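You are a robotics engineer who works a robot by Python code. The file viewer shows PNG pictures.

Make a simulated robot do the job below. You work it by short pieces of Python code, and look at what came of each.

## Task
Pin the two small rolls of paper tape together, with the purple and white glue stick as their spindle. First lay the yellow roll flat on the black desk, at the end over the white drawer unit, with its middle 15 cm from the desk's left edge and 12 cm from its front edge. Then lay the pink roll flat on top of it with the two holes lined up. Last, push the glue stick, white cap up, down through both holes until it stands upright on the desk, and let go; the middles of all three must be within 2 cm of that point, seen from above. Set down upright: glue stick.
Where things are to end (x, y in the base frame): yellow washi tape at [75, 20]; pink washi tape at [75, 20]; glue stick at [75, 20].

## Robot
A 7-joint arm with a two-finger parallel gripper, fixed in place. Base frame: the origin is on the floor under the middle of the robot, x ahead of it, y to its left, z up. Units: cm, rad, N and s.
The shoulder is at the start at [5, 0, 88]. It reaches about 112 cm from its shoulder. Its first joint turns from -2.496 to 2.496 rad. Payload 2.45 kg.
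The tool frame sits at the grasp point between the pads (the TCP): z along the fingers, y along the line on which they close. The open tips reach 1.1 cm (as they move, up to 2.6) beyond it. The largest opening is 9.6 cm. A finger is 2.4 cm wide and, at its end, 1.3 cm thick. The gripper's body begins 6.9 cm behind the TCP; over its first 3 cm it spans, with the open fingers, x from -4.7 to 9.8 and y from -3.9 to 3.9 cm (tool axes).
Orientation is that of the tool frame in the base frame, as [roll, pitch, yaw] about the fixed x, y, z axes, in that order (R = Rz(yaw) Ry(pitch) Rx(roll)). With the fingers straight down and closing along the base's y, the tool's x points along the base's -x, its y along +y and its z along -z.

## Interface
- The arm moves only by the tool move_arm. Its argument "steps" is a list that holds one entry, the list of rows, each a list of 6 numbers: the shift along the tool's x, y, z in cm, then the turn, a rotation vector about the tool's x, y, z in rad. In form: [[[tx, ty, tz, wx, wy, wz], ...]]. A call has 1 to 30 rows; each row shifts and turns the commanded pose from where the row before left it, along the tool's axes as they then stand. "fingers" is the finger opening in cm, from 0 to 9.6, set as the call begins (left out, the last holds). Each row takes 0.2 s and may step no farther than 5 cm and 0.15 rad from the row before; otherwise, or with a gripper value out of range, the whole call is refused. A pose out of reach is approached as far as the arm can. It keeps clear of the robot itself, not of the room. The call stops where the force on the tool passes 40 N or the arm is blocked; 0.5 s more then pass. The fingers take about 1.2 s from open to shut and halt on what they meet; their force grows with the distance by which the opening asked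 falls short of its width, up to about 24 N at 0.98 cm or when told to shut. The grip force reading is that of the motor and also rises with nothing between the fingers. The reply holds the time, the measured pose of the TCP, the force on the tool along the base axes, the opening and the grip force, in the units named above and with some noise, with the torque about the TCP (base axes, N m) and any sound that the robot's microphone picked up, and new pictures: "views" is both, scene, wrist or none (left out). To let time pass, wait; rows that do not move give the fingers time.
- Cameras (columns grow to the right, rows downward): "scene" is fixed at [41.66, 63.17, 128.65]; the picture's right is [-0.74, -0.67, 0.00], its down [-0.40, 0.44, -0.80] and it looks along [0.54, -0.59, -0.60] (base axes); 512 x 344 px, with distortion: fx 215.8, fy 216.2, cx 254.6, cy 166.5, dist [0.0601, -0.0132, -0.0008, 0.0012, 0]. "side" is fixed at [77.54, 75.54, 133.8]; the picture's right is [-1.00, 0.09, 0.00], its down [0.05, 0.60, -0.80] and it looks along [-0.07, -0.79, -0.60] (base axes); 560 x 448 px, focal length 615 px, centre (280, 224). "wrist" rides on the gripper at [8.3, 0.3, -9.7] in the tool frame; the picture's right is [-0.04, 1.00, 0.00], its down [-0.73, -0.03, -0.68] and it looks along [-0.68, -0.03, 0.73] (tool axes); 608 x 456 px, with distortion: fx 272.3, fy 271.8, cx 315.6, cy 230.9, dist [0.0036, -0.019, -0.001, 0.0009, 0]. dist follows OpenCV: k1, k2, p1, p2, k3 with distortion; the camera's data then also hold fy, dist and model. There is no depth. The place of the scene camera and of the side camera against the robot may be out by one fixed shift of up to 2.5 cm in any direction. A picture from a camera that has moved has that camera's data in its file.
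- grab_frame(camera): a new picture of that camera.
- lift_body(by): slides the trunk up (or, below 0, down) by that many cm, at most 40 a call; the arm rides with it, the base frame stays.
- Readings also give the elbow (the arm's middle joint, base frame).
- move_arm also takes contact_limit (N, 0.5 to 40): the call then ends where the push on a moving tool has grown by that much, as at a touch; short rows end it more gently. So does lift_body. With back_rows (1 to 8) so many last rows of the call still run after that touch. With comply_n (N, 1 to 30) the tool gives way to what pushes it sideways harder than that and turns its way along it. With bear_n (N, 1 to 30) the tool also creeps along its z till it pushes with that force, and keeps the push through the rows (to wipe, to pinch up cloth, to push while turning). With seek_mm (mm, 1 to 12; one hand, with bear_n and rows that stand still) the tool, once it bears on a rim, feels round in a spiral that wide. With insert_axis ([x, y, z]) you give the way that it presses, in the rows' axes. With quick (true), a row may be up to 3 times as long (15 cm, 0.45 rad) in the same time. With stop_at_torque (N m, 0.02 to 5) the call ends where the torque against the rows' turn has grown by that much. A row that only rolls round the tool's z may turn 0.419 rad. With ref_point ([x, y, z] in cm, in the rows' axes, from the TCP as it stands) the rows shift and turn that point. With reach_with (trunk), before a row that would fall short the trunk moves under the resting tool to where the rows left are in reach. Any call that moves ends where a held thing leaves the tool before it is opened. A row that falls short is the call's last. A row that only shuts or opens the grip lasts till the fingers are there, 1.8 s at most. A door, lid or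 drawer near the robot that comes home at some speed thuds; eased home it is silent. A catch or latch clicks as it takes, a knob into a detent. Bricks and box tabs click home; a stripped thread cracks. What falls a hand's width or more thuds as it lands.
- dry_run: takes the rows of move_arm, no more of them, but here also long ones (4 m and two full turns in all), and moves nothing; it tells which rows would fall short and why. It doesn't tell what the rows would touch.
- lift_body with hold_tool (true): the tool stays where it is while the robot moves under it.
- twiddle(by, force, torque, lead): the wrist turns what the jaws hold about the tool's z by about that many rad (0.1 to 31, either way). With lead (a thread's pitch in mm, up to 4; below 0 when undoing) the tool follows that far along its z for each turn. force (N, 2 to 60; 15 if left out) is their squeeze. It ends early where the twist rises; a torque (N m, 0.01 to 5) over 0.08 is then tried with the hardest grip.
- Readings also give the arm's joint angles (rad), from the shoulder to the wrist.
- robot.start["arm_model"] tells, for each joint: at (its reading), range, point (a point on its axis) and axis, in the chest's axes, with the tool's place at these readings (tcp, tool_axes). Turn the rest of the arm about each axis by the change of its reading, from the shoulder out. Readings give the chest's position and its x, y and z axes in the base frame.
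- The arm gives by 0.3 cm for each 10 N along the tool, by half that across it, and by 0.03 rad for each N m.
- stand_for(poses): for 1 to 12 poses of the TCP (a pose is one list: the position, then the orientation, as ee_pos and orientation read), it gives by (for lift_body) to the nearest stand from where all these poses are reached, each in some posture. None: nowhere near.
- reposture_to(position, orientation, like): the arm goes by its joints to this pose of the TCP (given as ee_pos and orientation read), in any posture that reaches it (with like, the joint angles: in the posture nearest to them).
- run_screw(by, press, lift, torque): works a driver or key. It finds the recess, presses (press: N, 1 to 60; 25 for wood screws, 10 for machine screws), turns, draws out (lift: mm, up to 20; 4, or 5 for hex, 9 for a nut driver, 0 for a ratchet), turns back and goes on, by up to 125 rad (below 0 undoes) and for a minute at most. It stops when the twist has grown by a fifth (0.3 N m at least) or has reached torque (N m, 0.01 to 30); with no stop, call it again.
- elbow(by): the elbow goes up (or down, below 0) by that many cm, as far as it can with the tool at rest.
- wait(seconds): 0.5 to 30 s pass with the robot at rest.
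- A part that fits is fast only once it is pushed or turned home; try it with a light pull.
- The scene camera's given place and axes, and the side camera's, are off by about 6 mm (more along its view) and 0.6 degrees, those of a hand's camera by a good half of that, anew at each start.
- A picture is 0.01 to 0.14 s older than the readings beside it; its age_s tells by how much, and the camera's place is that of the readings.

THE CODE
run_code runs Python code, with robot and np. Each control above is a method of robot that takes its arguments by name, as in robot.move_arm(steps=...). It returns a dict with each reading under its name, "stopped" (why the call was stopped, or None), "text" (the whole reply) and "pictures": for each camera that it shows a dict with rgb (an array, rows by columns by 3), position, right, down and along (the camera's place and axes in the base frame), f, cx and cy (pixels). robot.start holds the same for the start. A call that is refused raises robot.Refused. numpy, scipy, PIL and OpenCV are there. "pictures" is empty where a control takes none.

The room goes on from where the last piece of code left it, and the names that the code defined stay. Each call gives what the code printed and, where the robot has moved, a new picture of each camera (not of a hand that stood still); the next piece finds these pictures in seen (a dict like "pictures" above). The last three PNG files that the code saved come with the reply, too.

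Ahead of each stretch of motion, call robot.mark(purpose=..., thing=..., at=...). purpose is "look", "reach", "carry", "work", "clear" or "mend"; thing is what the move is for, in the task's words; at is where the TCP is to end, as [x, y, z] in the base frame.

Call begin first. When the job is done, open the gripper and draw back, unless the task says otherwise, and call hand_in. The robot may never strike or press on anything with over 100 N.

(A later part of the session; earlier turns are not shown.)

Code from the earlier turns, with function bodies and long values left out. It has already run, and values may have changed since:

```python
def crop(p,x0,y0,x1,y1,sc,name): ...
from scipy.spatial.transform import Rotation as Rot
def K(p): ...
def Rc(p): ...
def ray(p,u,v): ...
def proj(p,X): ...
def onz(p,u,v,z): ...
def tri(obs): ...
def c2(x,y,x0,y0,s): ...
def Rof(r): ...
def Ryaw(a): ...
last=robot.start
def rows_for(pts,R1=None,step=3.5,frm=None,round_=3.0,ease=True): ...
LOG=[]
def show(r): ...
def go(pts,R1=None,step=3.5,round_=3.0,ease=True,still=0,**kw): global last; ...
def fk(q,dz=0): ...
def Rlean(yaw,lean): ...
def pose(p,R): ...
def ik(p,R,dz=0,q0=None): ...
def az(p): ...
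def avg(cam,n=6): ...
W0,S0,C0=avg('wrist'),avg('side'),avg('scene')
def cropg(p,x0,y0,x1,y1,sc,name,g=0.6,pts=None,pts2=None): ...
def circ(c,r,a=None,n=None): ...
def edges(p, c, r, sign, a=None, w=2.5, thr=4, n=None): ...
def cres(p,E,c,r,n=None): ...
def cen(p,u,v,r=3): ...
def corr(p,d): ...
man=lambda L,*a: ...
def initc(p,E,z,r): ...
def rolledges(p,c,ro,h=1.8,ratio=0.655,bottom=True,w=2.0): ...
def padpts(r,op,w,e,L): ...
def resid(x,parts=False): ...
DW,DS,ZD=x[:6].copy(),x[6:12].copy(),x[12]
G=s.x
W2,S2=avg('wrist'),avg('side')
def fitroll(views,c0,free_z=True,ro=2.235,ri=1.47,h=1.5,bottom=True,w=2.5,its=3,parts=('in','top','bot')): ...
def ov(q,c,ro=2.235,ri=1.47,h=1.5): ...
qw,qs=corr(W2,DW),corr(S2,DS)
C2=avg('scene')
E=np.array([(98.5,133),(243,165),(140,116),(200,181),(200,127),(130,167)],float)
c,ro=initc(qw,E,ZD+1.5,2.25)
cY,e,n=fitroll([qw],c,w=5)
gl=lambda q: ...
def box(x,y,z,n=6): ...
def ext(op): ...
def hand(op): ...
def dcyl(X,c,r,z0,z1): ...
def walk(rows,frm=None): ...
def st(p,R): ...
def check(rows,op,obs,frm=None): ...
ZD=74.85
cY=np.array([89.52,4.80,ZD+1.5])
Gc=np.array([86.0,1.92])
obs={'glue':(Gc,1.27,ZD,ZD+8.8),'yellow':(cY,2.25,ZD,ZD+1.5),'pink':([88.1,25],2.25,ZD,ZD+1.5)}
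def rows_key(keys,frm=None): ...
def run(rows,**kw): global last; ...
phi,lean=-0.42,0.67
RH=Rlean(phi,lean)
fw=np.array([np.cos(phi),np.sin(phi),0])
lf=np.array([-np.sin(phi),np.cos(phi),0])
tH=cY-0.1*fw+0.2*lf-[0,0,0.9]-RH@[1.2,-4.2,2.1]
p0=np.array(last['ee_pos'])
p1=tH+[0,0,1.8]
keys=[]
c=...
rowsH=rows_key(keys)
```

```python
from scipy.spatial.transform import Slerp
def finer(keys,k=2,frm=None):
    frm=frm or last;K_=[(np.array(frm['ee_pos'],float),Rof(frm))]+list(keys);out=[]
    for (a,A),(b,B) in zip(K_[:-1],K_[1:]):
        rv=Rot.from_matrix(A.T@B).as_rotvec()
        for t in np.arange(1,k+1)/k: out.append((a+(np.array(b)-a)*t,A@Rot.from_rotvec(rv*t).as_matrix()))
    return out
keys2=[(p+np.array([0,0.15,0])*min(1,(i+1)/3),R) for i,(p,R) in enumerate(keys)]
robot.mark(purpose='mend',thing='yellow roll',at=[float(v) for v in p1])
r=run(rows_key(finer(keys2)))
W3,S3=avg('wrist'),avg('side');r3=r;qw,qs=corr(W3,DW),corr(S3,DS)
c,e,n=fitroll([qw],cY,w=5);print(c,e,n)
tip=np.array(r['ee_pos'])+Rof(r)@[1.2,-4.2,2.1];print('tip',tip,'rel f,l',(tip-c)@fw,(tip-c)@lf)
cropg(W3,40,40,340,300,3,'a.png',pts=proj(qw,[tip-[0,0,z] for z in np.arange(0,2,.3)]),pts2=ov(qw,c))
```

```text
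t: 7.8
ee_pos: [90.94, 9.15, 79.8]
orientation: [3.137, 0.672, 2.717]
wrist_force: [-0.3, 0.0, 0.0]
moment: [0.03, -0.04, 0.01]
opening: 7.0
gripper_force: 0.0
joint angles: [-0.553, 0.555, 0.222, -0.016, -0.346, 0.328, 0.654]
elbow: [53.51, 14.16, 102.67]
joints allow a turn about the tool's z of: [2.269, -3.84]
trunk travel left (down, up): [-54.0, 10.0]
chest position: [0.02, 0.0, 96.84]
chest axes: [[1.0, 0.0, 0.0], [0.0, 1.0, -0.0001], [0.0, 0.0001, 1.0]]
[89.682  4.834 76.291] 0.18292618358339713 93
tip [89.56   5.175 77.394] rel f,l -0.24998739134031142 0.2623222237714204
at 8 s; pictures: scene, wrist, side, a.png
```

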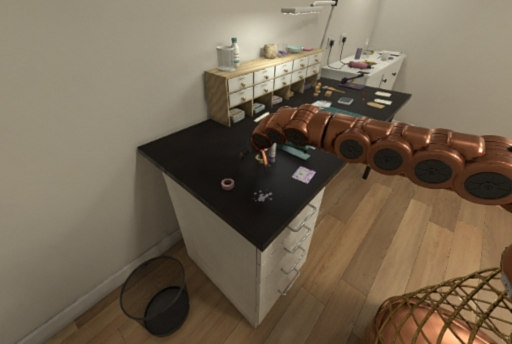

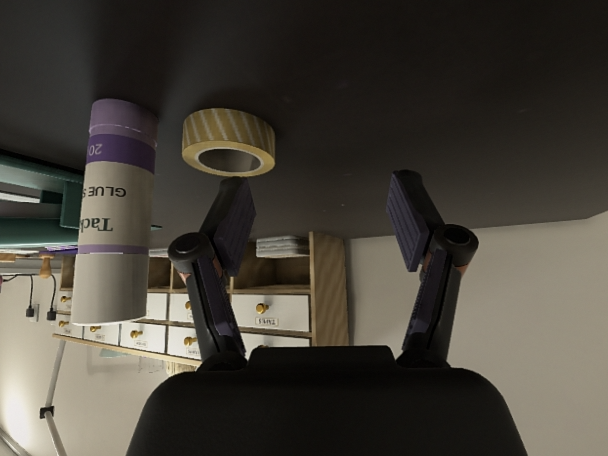

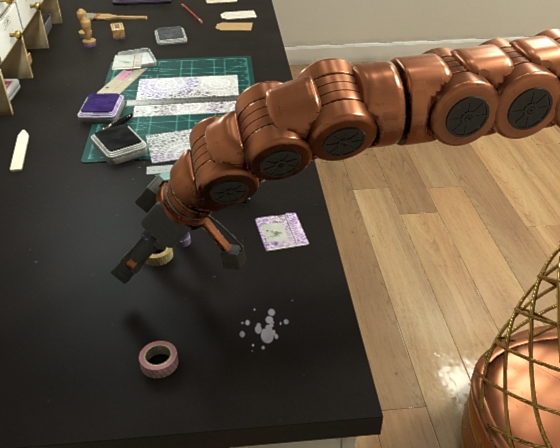

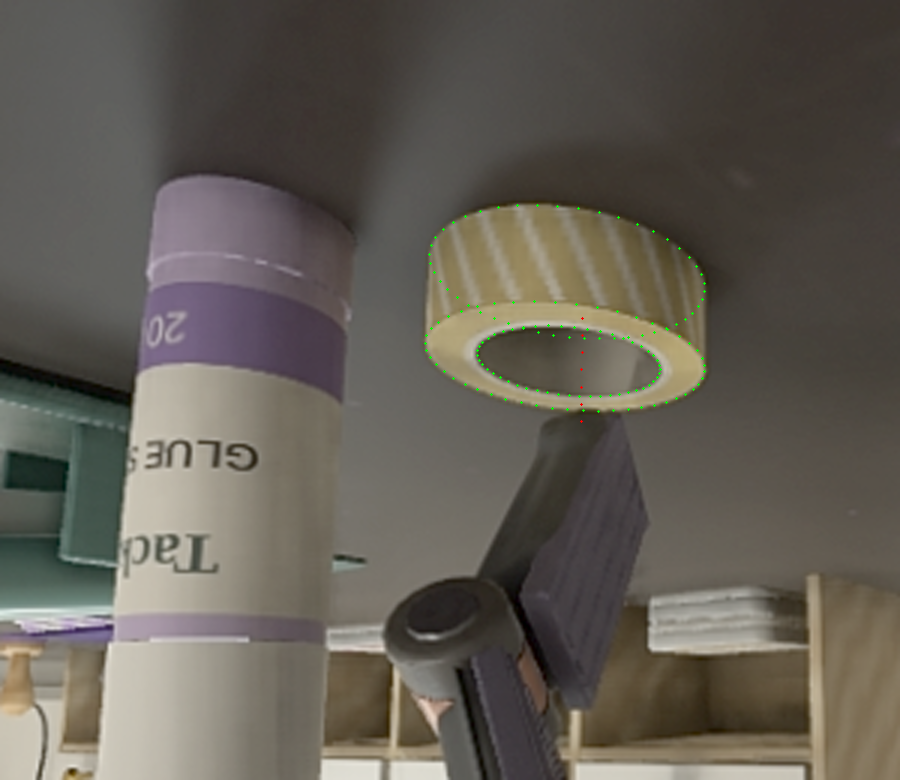

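```python
cY=c.copy();p0=np.array(last['ee_pos'])
a=p0+[0,0,-1.95]-0.08*lf;b=a+[-1.0,6.0,0]
robot.mark(purpose='mend',thing='yellow roll',at=[float(v) for v in b])
rows=rows_for([a],None,step=0.8)+[[0.]*6]+rows_for([b],None,step=1.0,frm=st(a,Rof(last)))
r=run(rows,contact_limit=5)
W4,S4=avg('wrist'),avg('side');r4=r;qw,qs=corr(W4,DW),corr(S4,DS)
tip=np.array(r['ee_pos'])+Rof(r)@[1.2,-4.2,2.1]
c0=np.r_[tip[:2]+[0.15,-0.45],ZD+1.45]
c,e,n=fitroll([qw],c0,w=7,its=4);print(c,e,n,tip)
cropg(W4,40,40,340,300,3,'a.png',pts2=ov(qw,c))
```

```text
t: 11.8
ee_pos: [90.06, 14.23, 77.75]
orientation: [3.138, 0.67, 2.717]
wrist_force: [-0.4, -0.6, 0.7]
moment: [0.0, 0.01, -0.01]
opening: 7.0
gripper_force: 0.1
joint angles: [-0.557, 0.56, 0.175, -0.014, -0.41, 0.333, 0.773]
elbow: [53.23, 16.97, 101.24]
joints allow a turn about the tool's z of: [2.269, -4.014]
trunk travel left (down, up): [-54.0, 10.0]
chest position: [0.15, 0.07, 96.19]
chest axes: [[1.0, 0.0, -0.0001], [0.0, 1.0, -0.0002], [0.0001, 0.0002, 1.0]]
stopped in row 13: the force on the tool changed by as much as was asked; the commanded pose now lies on the row's line, as far along as the tool got
[88.687 10.118 76.373] 0.1836566825612706 71 [88.673 10.256 75.347]
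at 12 s; pictures: scene, wrist, side, a.png
```

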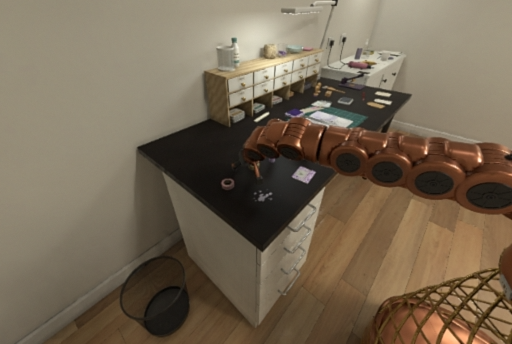

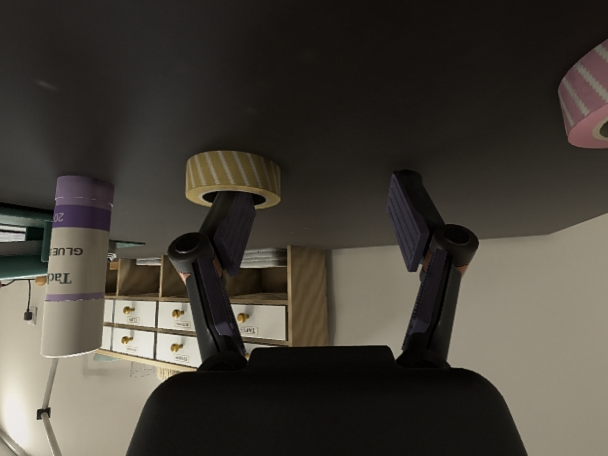

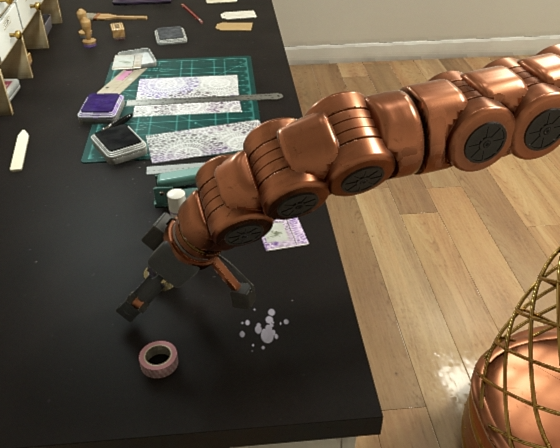

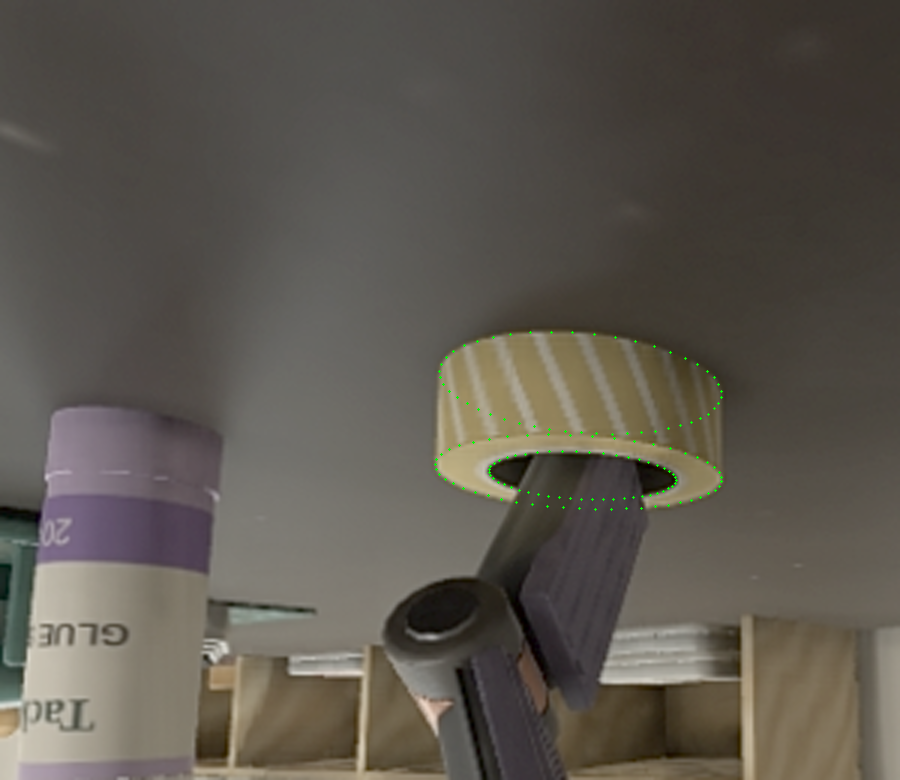

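```python
ZD=74.83;cY=c.copy();obs['yellow']=(cY,2.25,ZD,ZD+1.5);p0=np.array(last['ee_pos'])
tG=np.r_[cY[:2],ZD+0.33]-0.15*fw+0.1*lf-RH@[1.2,0,2.5];print(tG)
rows=rows_for([p0+[0,0,2.3],np.r_[tG[:2],p0[2]+2.3],tG],RH,step=1.1,round_=1.0)
H=hand(7);m=min(dcyl(p+H@R.T,*obs['glue']) for p,R in walk(rows));t=robot.dry_run(steps=[rows])['text'];print(len(rows),m,t)
assert m>1.4 and 'every row' in t
robot.mark(purpose='reach',thing='yellow roll',at=[float(v) for v in tG])
r=run(rows)
W5,S5=avg('wrist'),avg('side');r5=r;qw,qs=corr(W5,DW),corr(S5,DS)
c,e,n=fitroll([qw],cY,w=6,its=4);print(c,e,n,'tool',Rof(r).T@(c-r['ee_pos']))
tip=np.array(r['ee_pos'])+Rof(r)@[1.2,0,2.5];print('corner rel',(tip-c)@fw,(tip-c)@lf,tip[2]-c[2]+1.5)
cropg(W5,180,100,480,300,3,'a.png',pts2=ov(qw,c))
```

```text
[88.032 10.52  77.865]
10 2.1275715903417187 every row is in reach
t: 14.3
ee_pos: [87.99, 10.49, 78.16]
orientation: [3.138, 0.671, 2.717]
wrist_force: [0.1, 0.0, 0.6]
moment: [-0.02, 0.03, 0.03]
opening: 7.0
gripper_force: 0.0
joint angles: [-0.654, 0.501, 0.274, 0.077, -0.503, 0.26, 0.782]
elbow: [51.86, 15.63, 105.61]
joints allow a turn about the tool's z of: [2.443, -4.014]
trunk travel left (down, up): [-54.0, 10.0]
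chest position: [0.14, 0.07, 96.2]
chest axes: [[1.0, 0.0001, 0.0], [-0.0001, 1.0, -0.0002], [0.0, 0.0002, 1.0]]
[88.543 10.339 76.379] 0.19641099283237085 93 tool [0.664 0.084 1.747]
corner rel 0.04798692768419588 -0.08170396797361686 0.5768084113873186
at 14 s; pictures: scene, wrist, side, a.png
```

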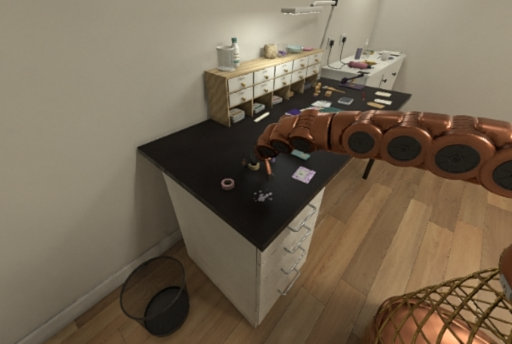

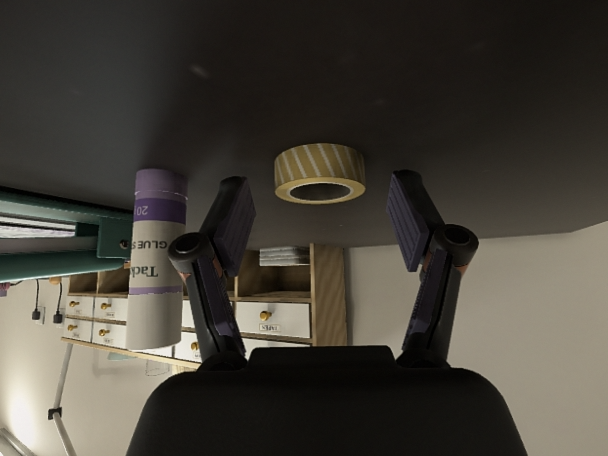

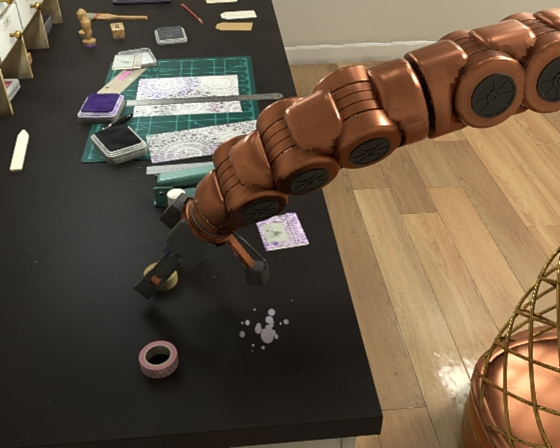

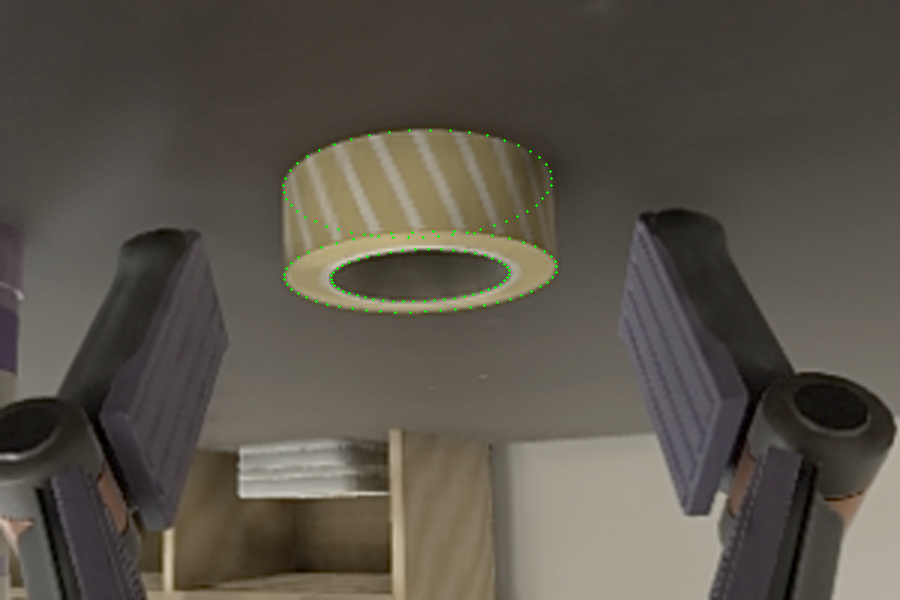

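```python
p=np.array(last['ee_pos'])+[0,0,-0.3]-0.12*fw+0.08*lf
robot.mark(purpose='reach',thing='yellow roll',at=[float(v) for v in p])
r=run(rows_for([p],None,step=2)+[[0.]*6]*3,fingers=3.7)
W6,S6=avg('wrist'),avg('side');r6=r;qw,qs=corr(W6,DW),corr(S6,DS)
c,e,n=fitroll([qw],c,w=4,its=4);print(c,e,n,'tool',Rof(r).T@(c-r['ee_pos']));cYt=Rof(r).T@(c-r['ee_pos'])
cropg(W6,220,110,430,290,5,'a.png',pts2=ov(qw,c))
```

```text
t: 15.1
ee_pos: [87.79, 10.62, 77.78]
orientation: [3.14, 0.671, 2.717]
wrist_force: [-0.9, -1.1, 1.3]
mean force: [-0.31, -0.42, 1.43]
moment: [-0.04, 0.01, 0.01]
opening: 4.3
gripper_force: 11.6
joint angles: [-0.66, 0.503, 0.278, 0.077, -0.506, 0.258, 0.787]
elbow: [51.86, 15.61, 105.47]
joints allow a turn about the tool's z of: [2.443, -4.014]
trunk travel left (down, up): [-54.0, 10.0]
chest position: [0.14, 0.06, 96.2]
chest axes: [[1.0, -0.0001, 0.0001], [0.0001, 1.0, -0.0001], [-0.0001, 0.0001, 1.0]]
[88.739 10.269 76.419] 0.11232736288629216 93 tool [0.056 0.068 1.693]
at 15 s; pictures: scene, wrist, side, a.png
```

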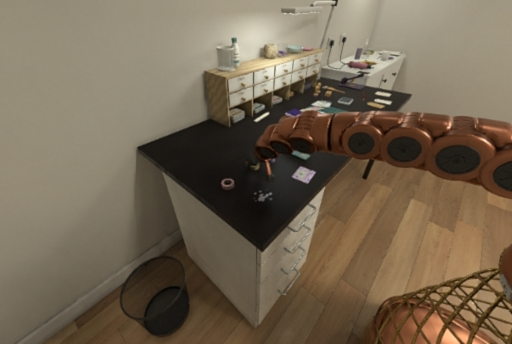

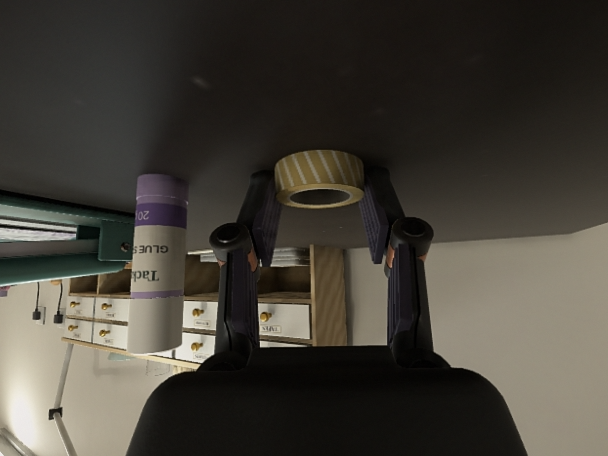

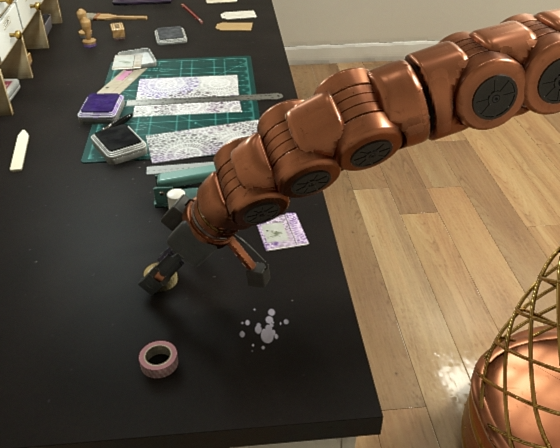

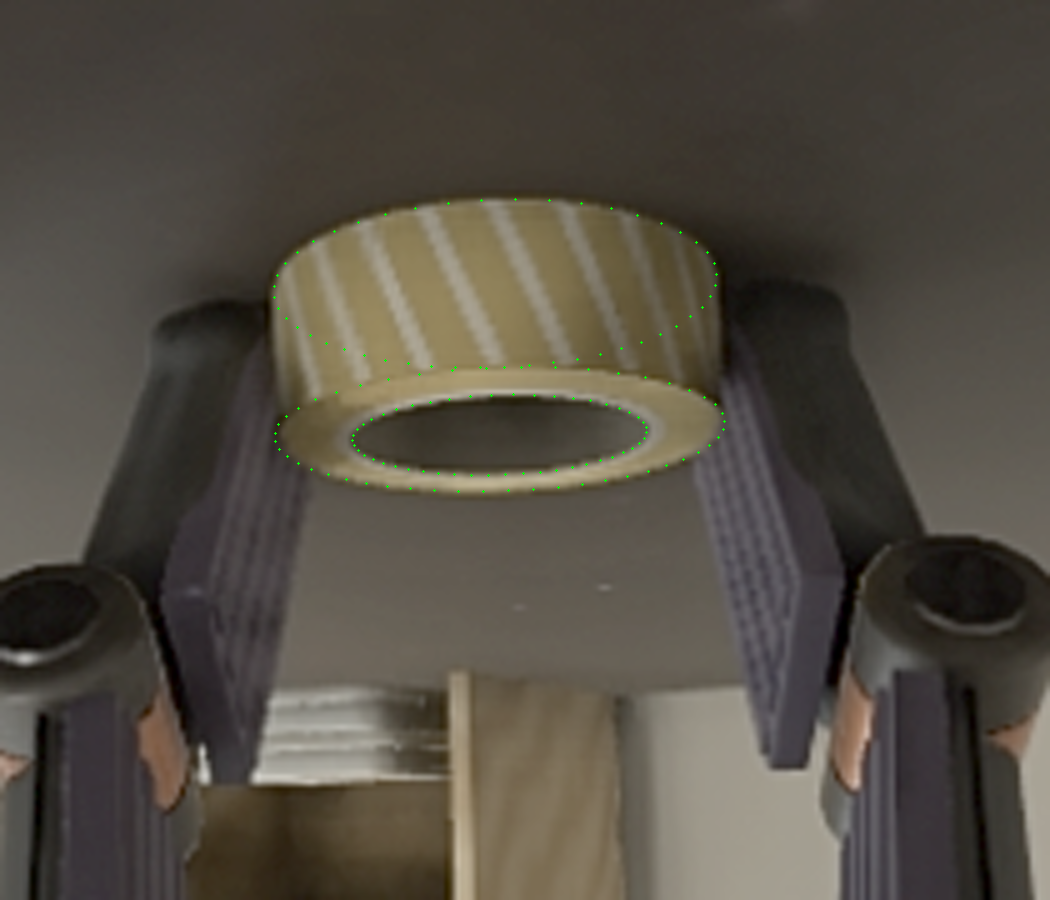

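```python
q0=corr(W0,DW);qs0=corr(S0,DS)
print('corner',onz(q0,433.5,101,ZD),onz(qs0,382,416.5,ZD),'left edge',onz(q0,404,220,ZD),onz(qs0,200,432,ZD),'front',onz(qs0,348,290,ZD))
RT=Rlean(0.27,0.67);tT=np.array([75,20,ZD+1.5])-RT@cYt;tT[2]=last['ee_pos'][2];print(tT)
p0=np.array(last['ee_pos'])
rows=rows_for([p0+[-0.3,1.0,4],tT+[0.5,-0.3,4],tT+[0,0,1.1]],RT,step=2.8,round_=2.5)
H=hand(4.4);m=min(dcyl(p+H@R.T,*obs['glue']) for p,R in walk(rows));t=robot.dry_run(steps=[rows])['text'];print(len(rows),m,t)
assert m>2 and 'every row' in t
robot.mark(purpose='carry',thing='yellow roll',at=[float(v) for v in tT])
r=run(rows)
W7,S7=avg('wrist'),avg('side');r7=r;qw,qs=corr(W7,DW),corr(S7,DS)
c,e,n=fitroll([qw],r['ee_pos']+Rof(r)@cYt,w=4,its=4);print(c,e,n,'tool',Rof(r).T@(c-r['ee_pos']))
cropg(W7,220,110,430,290,4,'a.png',pts2=ov(qw,c))
```

```text
corner [62.986 34.925 74.83 ] [63.207 35.132 74.83 ] left edge [79.44  34.738 74.83 ] [83.133 35.11  74.83 ] front [63.204 14.863 74.83 ]
[74.047 19.665 77.78 ]
10 3.311886002415323 every row is in reach
t: 17.8
ee_pos: [73.88, 19.51, 78.73]
orientation: [-3.136, 0.671, -2.862]
wrist_force: [-0.1, 0.0, -0.3]
moment: [-0.01, -0.03, -0.03]
opening: 4.3
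gripper_force: 12.1
joint angles: [-0.81, 0.295, 0.531, 0.335, -1.632, 0.077, 0.962]
elbow: [44.3, 7.27, 114.36]
joints allow a turn about the tool's z of: [2.443, -5.76]
trunk travel left (down, up): [-54.0, 10.0]
chest position: [0.05, 0.07, 96.5]
chest axes: [[1.0, 0.0, -0.0001], [0.0, 1.0, -0.0002], [0.0001, 0.0002, 1.0]]
[74.997 19.864 77.346] 0.19746963251777863 81 tool [-0.057  0.042  1.812]
at 18 s; pictures: scene, wrist, side, a.png
```

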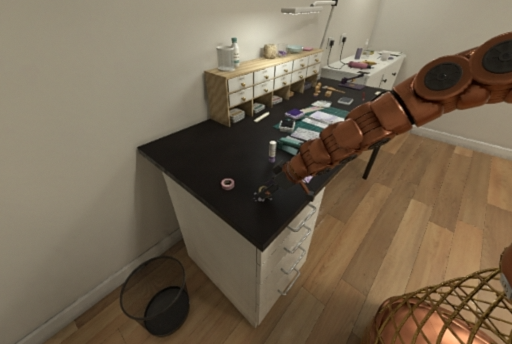

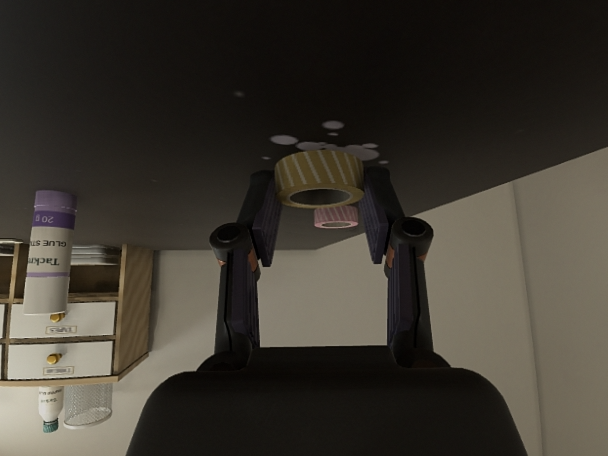

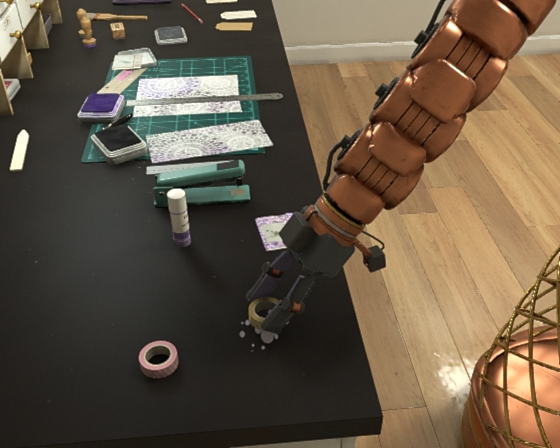

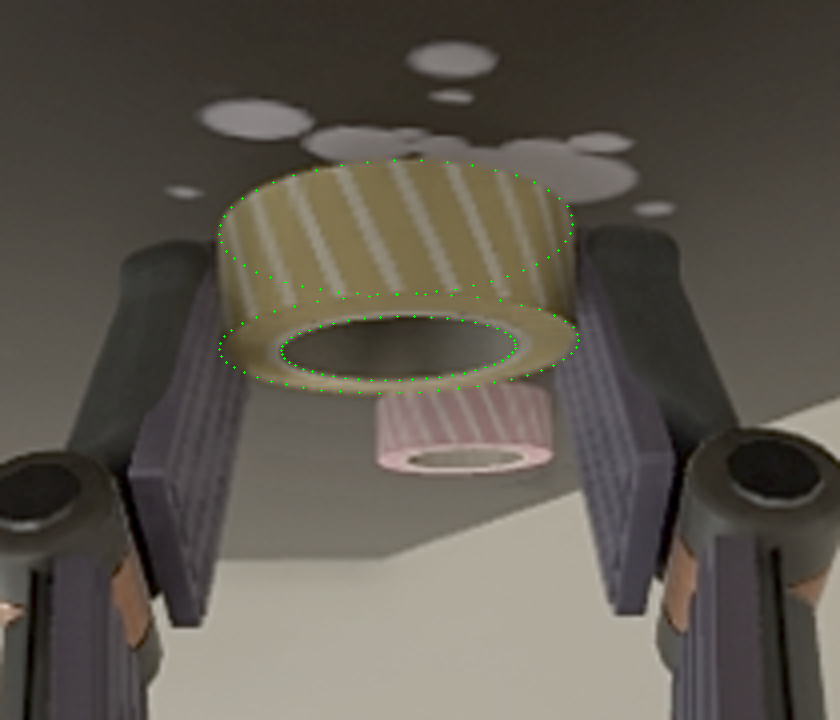

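```python
p=np.array(last['ee_pos'])+[0.05,0.13,-1.15]
robot.mark(purpose='carry',thing='yellow roll',at=[float(v) for v in p])
r=run(rows_for([p],None,step=0.3,ease=False),contact_limit=2.5)
W8=avg('wrist');qw=corr(W8,DW)
c,e,n=fitroll([qw],r['ee_pos']+Rof(r)@cYt,w=4,its=4);print(c,e,n,'tool',Rof(r).T@(c-r['ee_pos']))
```

```text
t: 19.3
ee_pos: [74.11, 19.75, 77.79]
orientation: [-3.136, 0.671, -2.862]
wrist_force: [-0.2, 0.2, 0.3]
moment: [0.01, -0.04, 0.02]
opening: 4.3
gripper_force: 12.0
joint angles: [-0.829, 0.304, 0.538, 0.328, -1.632, 0.072, 0.967]
elbow: [44.54, 8.02, 113.64]
joints allow a turn about the tool's z of: [2.443, -5.76]
trunk travel left (down, up): [-54.0, 10.0]
chest position: [0.04, 0.07, 96.5]
chest axes: [[1.0, 0.0, 0.0], [0.0, 1.0, -0.0002], [0.0, 0.0002, 1.0]]
stopped in row 4: the force on the tool changed by as much as was asked; the commanded pose now lies on the row's line, as far along as the tool got
[74.976 20.085 76.407] 0.19930855381678939 87 tool [0.136 0.092 1.658]
at 19 s; pictures: scene, wrist, side
```

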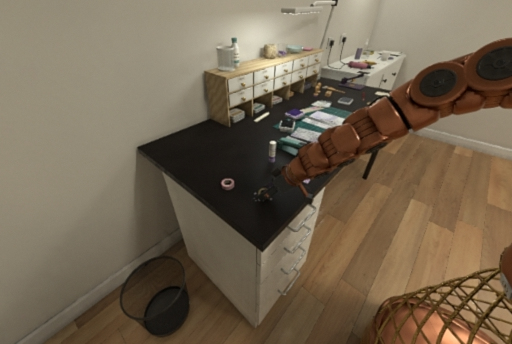

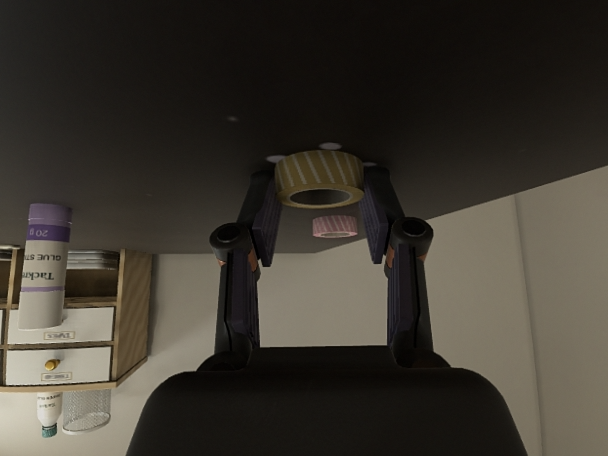

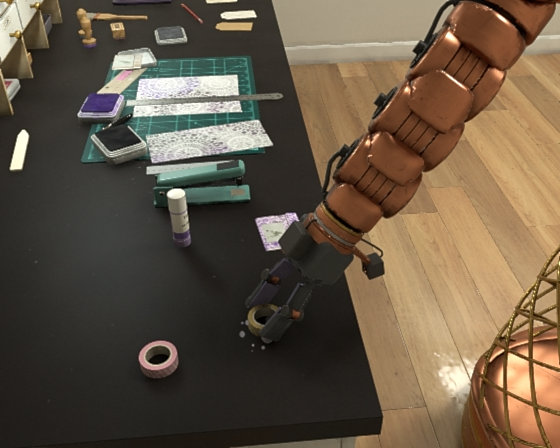

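```python
ZD=74.86
phi=0.28;RP=Rlean(phi,0.56);fw=np.array([np.cos(phi),np.sin(phi),0]);lf=np.array([-np.sin(phi),np.cos(phi),0])
S8=avg('side');cP,e,n=fitroll([corr(S8,DS)],[88.09,25.03,76.28],free_z=False);print('pink',cP,e)
tP=np.r_[cP[:2],ZD+0.3]-0.45*fw-RP@[1.2,0,2.5];print(tP)
p0=np.array(last['ee_pos']);up=p0+[0,0,3.0];hov=tP+[0,0,3.2]-0.5*fw
rowsA=[[0.]*6]*3+rows_for([up+[0,0,1.5],hov+[0,0,1.5]-2*fw,hov],RP,step=2.8,round_=2.2)
t=robot.dry_run(steps=[rowsA+rows_for([tP],RP,frm=st(hov,RP),step=1.5)])['text'];print(len(rowsA),t)
assert 'every row' in t
robot.mark(purpose='clear',thing='yellow roll',at=[float(v) for v in p0])
r=run([[0.]*6]*2,fingers=7.0)
robot.mark(purpose='reach',thing='pink roll',at=[float(v) for v in hov])
r=run(rowsA[3:])
W9,S9=avg('wrist'),avg('side');r9=r;qw,qs=corr(W9,DW),corr(S9,DS)
c,e,n=fitroll([qw],cP,w=6,its=4);print('pink',c,e,n)
cY,e,n=fitroll([qs],[75,20.1,76.3],free_z=False,its=5);print('yellow',cY,e,n)
cropg(W9,220,60,430,240,4,'a.png',pts2=ov(qw,c));cropg(S9,220,280,310,360,8,'b.png',pts2=ov(qs,cY))
```

```text
pink [88.091 25.032 76.28 ] 0.10887030887147722
[87.36  24.822 77.916]
12 every row is in reach
t: 20.3
ee_pos: [74.14, 19.76, 77.76]
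orientation: [-3.136, 0.671, -2.862]
wrist_force: [-0.3, 0.0, -0.3]
mean force: [0.12, -0.16, 0.08]
moment: [0.03, 0.01, -0.01]
opening: 6.99
gripper_force: 0.0
joint angles: [-0.824, 0.305, 0.532, 0.328, -1.627, 0.07, 0.967]
elbow: [44.54, 8.02, 113.64]
joints allow a turn about the tool's z of: [2.443, -5.76]
trunk travel left (down, up): [-54.0, 10.0]
chest position: [0.04, 0.07, 96.5]
chest axes: [[1.0, 0.0, 0.0], [0.0, 1.0, -0.0002], [0.0, 0.0002, 1.0]]
t: 22.7
ee_pos: [86.91, 24.81, 80.83]
orientation: [3.134, 0.559, -2.869]
wrist_force: [0.6, 0.2, -0.2]
moment: [0.0, -0.01, -0.02]
opening: 6.99
gripper_force: 0.0
joint angles: [-0.618, 0.497, 0.223, 0.045, 0.038, 0.304, -0.126]
elbow: [52.1, 16.96, 107.33]
joints allow a turn about the tool's z of: [3.142, -3.142]
trunk travel left (down, up): [-54.0, 10.0]
chest position: [0.05, 0.06, 96.5]
chest axes: [[1.0, 0.0002, -0.0001], [-0.0002, 1.0, -0.0001], [0.0001, 0.0001, 1.0]]
pink [88.    24.975 76.389] 0.2973158119517987 93
yellow [74.911 19.982 76.3  ] 0.18764905510265256 86
at 23 s; pictures: scene, wrist, side, a.png, b.png
```

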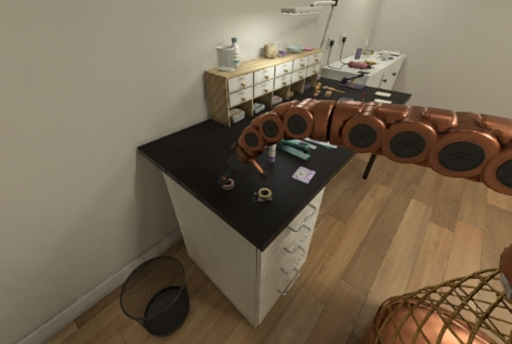

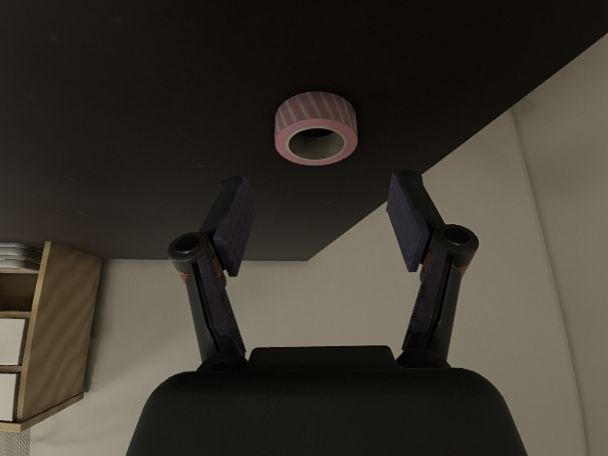

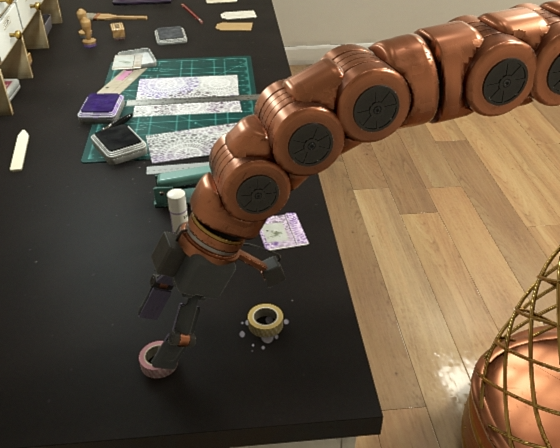

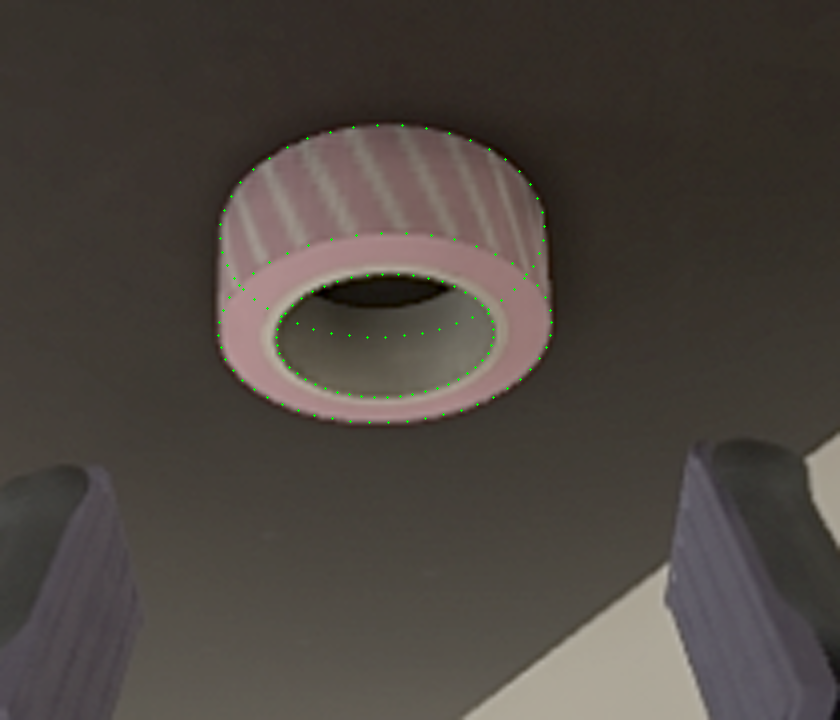

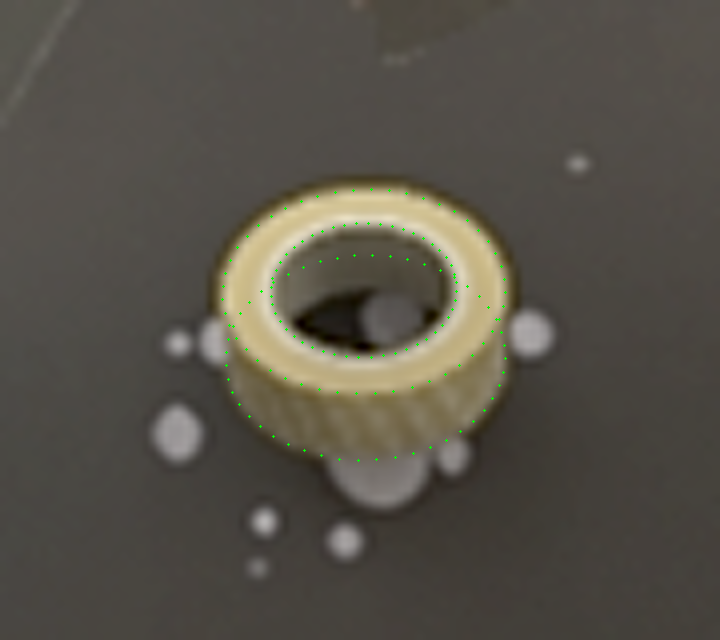

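```python
cP=c.copy();tP=np.r_[cP[:2],cP[2]-1.5+0.3]-0.4*fw-RP@[1.2,0,2.5];print(tP)
robot.mark(purpose='reach',thing='pink roll',at=[float(v) for v in tP])
r=run(rows_for([tP],RP,step=1.3))
W10=avg('wrist');qw=corr(W10,DW)
c,e,n=fitroll([qw],cP,w=6,its=4);print(c,e,n,'tool',Rof(r).T@(c-r['ee_pos']))
tip=np.array(r['ee_pos'])+Rof(r)@[1.2,0,2.5];print('corner rel',(tip-c)@fw,(tip-c)@lf,tip[2]-c[2]+1.5)
```

```text
[87.316 24.779 77.944]
t: 23.8
ee_pos: [87.39, 24.64, 78.02]
orientation: [-3.138, 0.563, -2.854]
wrist_force: [-0.9, 0.6, 0.5]
moment: [-0.02, 0.01, -0.01]
opening: 6.99
gripper_force: 0.0
joint angles: [-0.599, 0.515, 0.211, 0.042, 0.061, 0.288, -0.14]
elbow: [52.45, 16.54, 105.32]
joints allow a turn about the tool's z of: [3.142, -3.142]
trunk travel left (down, up): [-54.0, 10.0]
chest position: [0.05, 0.07, 96.5]
chest axes: [[1.0, 0.0, -0.0002], [0.0, 1.0, -0.0002], [0.0002, 0.0002, 1.0]]
[88.213 24.98  76.232] 0.1962600849338996 93 tool [0.205 0.1   1.985]
corner rel -0.5654554286305612 -0.10627721631265373 0.5336055812900327
at 24 s; pictures: scene, wrist, side
```

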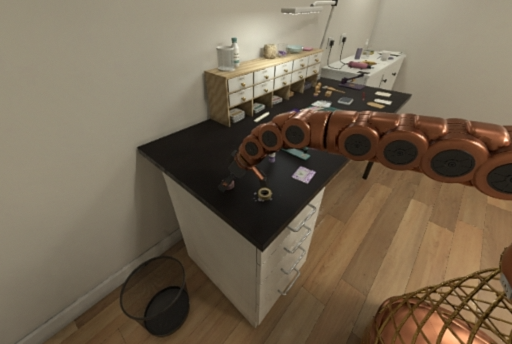

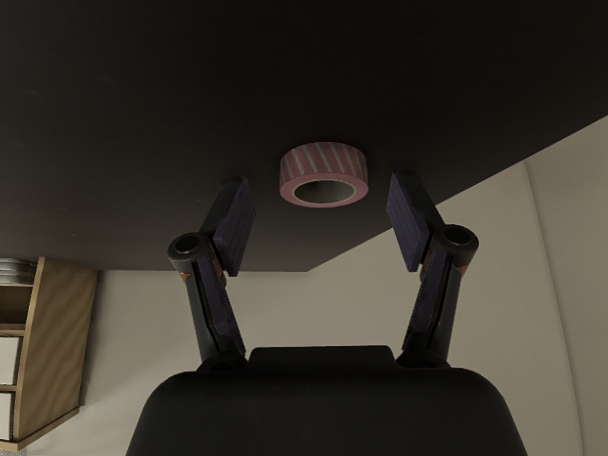

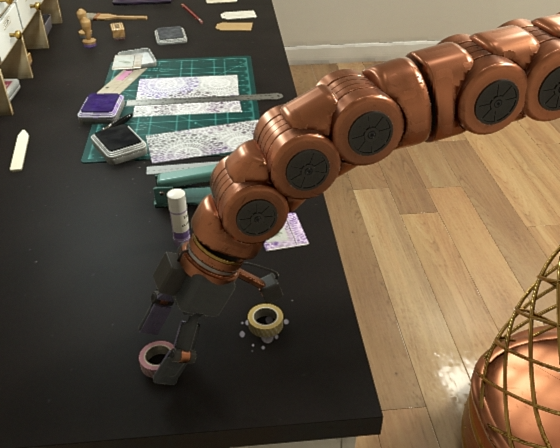

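```python
p=np.array(last['ee_pos'])+[0,0,-0.15]+0.25*fw+0.05*lf
robot.mark(purpose='reach',thing='pink roll',at=[float(v) for v in p])
r=run(rows_for([p],None,step=2)+[[0.]*6]*3,fingers=3.7)
W11=avg('wrist');qw=corr(W11,DW);r11=r
c,e,n=fitroll([qw],c,w=4,its=4);cPt=Rof(r).T@(c-r['ee_pos']);print(c,e,n,'tool',cPt)
cropg(W11,220,110,430,290,4,'a.png',pts2=ov(qw,c))
```

```text
t: 24.7
ee_pos: [87.59, 24.77, 77.9]
orientation: [-3.137, 0.56, -2.854]
wrist_force: [0.4, -1.0, -0.3]
mean force: [0.2, -0.11, 0.32]
moment: [0.02, 0.06, 0.03]
opening: 4.21
gripper_force: 10.7
joint angles: [-0.595, 0.522, 0.208, 0.031, 0.065, 0.297, -0.134]
elbow: [52.77, 16.73, 104.93]
joints allow a turn about the tool's z of: [3.142, -3.142]
trunk travel left (down, up): [-54.0, 10.0]
chest position: [0.05, 0.07, 96.5]
chest axes: [[1.0, 0.0, -0.0001], [0.0, 1.0, -0.0002], [0.0001, 0.0002, 1.0]]
[88.055 24.918 76.369] 0.19805126691748492 90 tool [0.399 0.017 1.556]
at 25 s; pictures: scene, wrist, side, a.png
```

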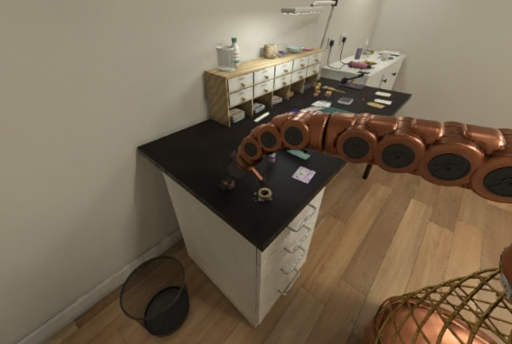

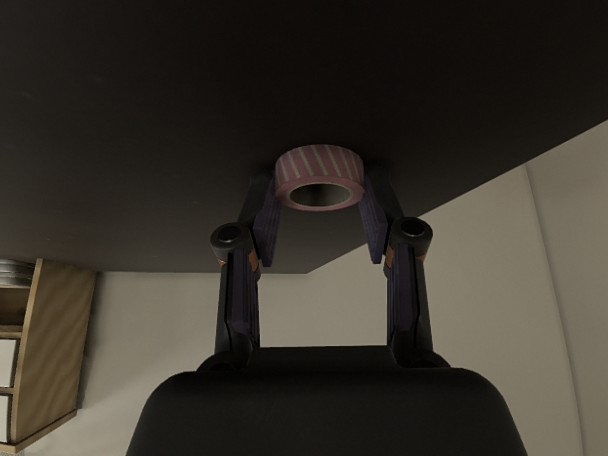

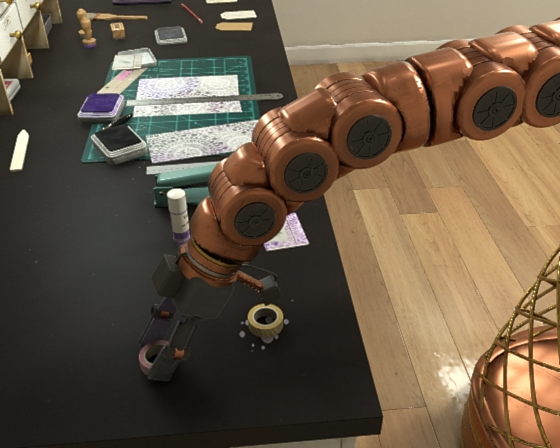

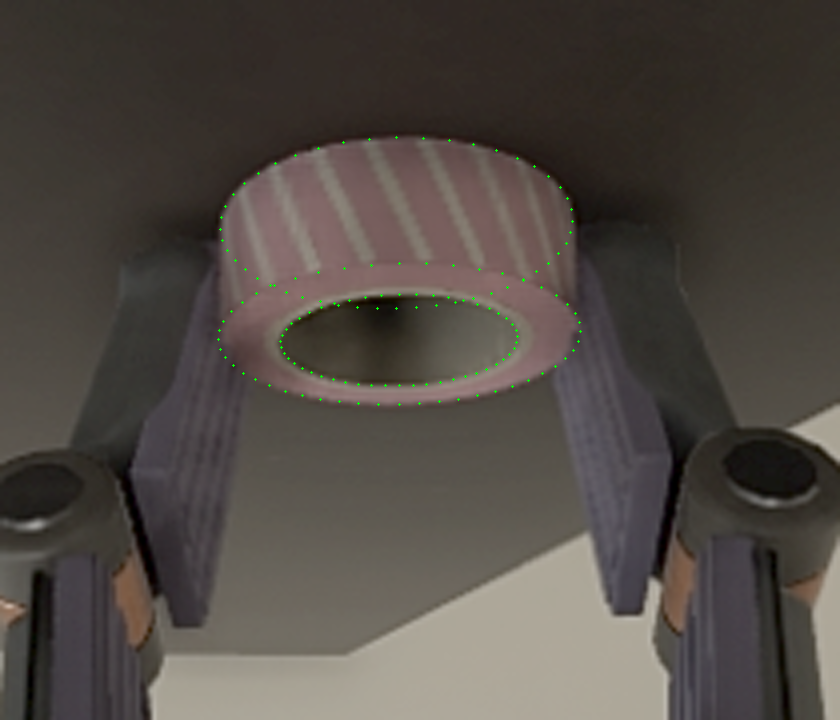

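```python
p0=np.array(last['ee_pos']);Rn=Rof(last)
tS=np.r_[74.95,20.02,0]-Rn@cPt;tS[2]=p0[2]+1.5;print(tS)
rows=rows_for([p0+[-0.5,0,5.5],tS+[1,0.3,4.6],tS+[0,0,2.1]],None,step=2.8,round_=2.5)
t=robot.dry_run(steps=[rows])['text'];print(len(rows),t);assert 'every row' in t
robot.mark(purpose='carry',thing='pink roll',at=[float(v) for v in tS])
r=run(rows)
W12,S12=avg('wrist'),avg('side');r12=r;qw,qs=corr(W12,DW),corr(S12,DS)
c,e,n=fitroll([qw],r['ee_pos']+Rof(r)@cPt,w=4,its=4);print('pink',c,e,n,'tool',Rof(r).T@(c-r['ee_pos']))
cy,e,n=fitroll([qw],[74.95,20.02,76.36],w=4,its=4);print('yellow',cy,e,n,'diff',c-cy)
cropg(W12,240,80,400,230,6,'a.png',pts2=ov(qw,c),pts=ov(qw,cy));cropg(S12,220,260,320,360,8,'b.png',pts2=ov(qs,c),pts=ov(qs,cy))
```

```text
[74.485 19.872 79.4  ]
10 every row is in reach
t: 27.4
ee_pos: [74.51, 20.05, 81.69]
orientation: [-3.137, 0.56, -2.854]
wrist_force: [0.2, -1.0, -0.4]
moment: [0.0, -0.01, 0.04]
opening: 4.21
gripper_force: 10.9
joint angles: [-0.677, 0.302, 0.37, 0.319, -0.787, 0.117, 0.332]
elbow: [45.47, 9.52, 117.97]
joints allow a turn about the tool's z of: [2.967, -3.316]
trunk travel left (down, up): [-54.0, 10.0]
chest position: [-0.0, 0.06, 96.4]
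chest axes: [[1.0, 0.0001, 0.0], [-0.0001, 1.0, -0.0002], [0.0, 0.0002, 1.0]]
pink [75.037 20.214 80.179] 0.20059535697922998 86 tool [0.335 0.015 1.573]
yellow [74.889 19.975 76.371] 0.2991089641936405 84 diff [0.148 0.24  3.808]
at 27 s; pictures: scene, wrist, side, a.png, b.png
```

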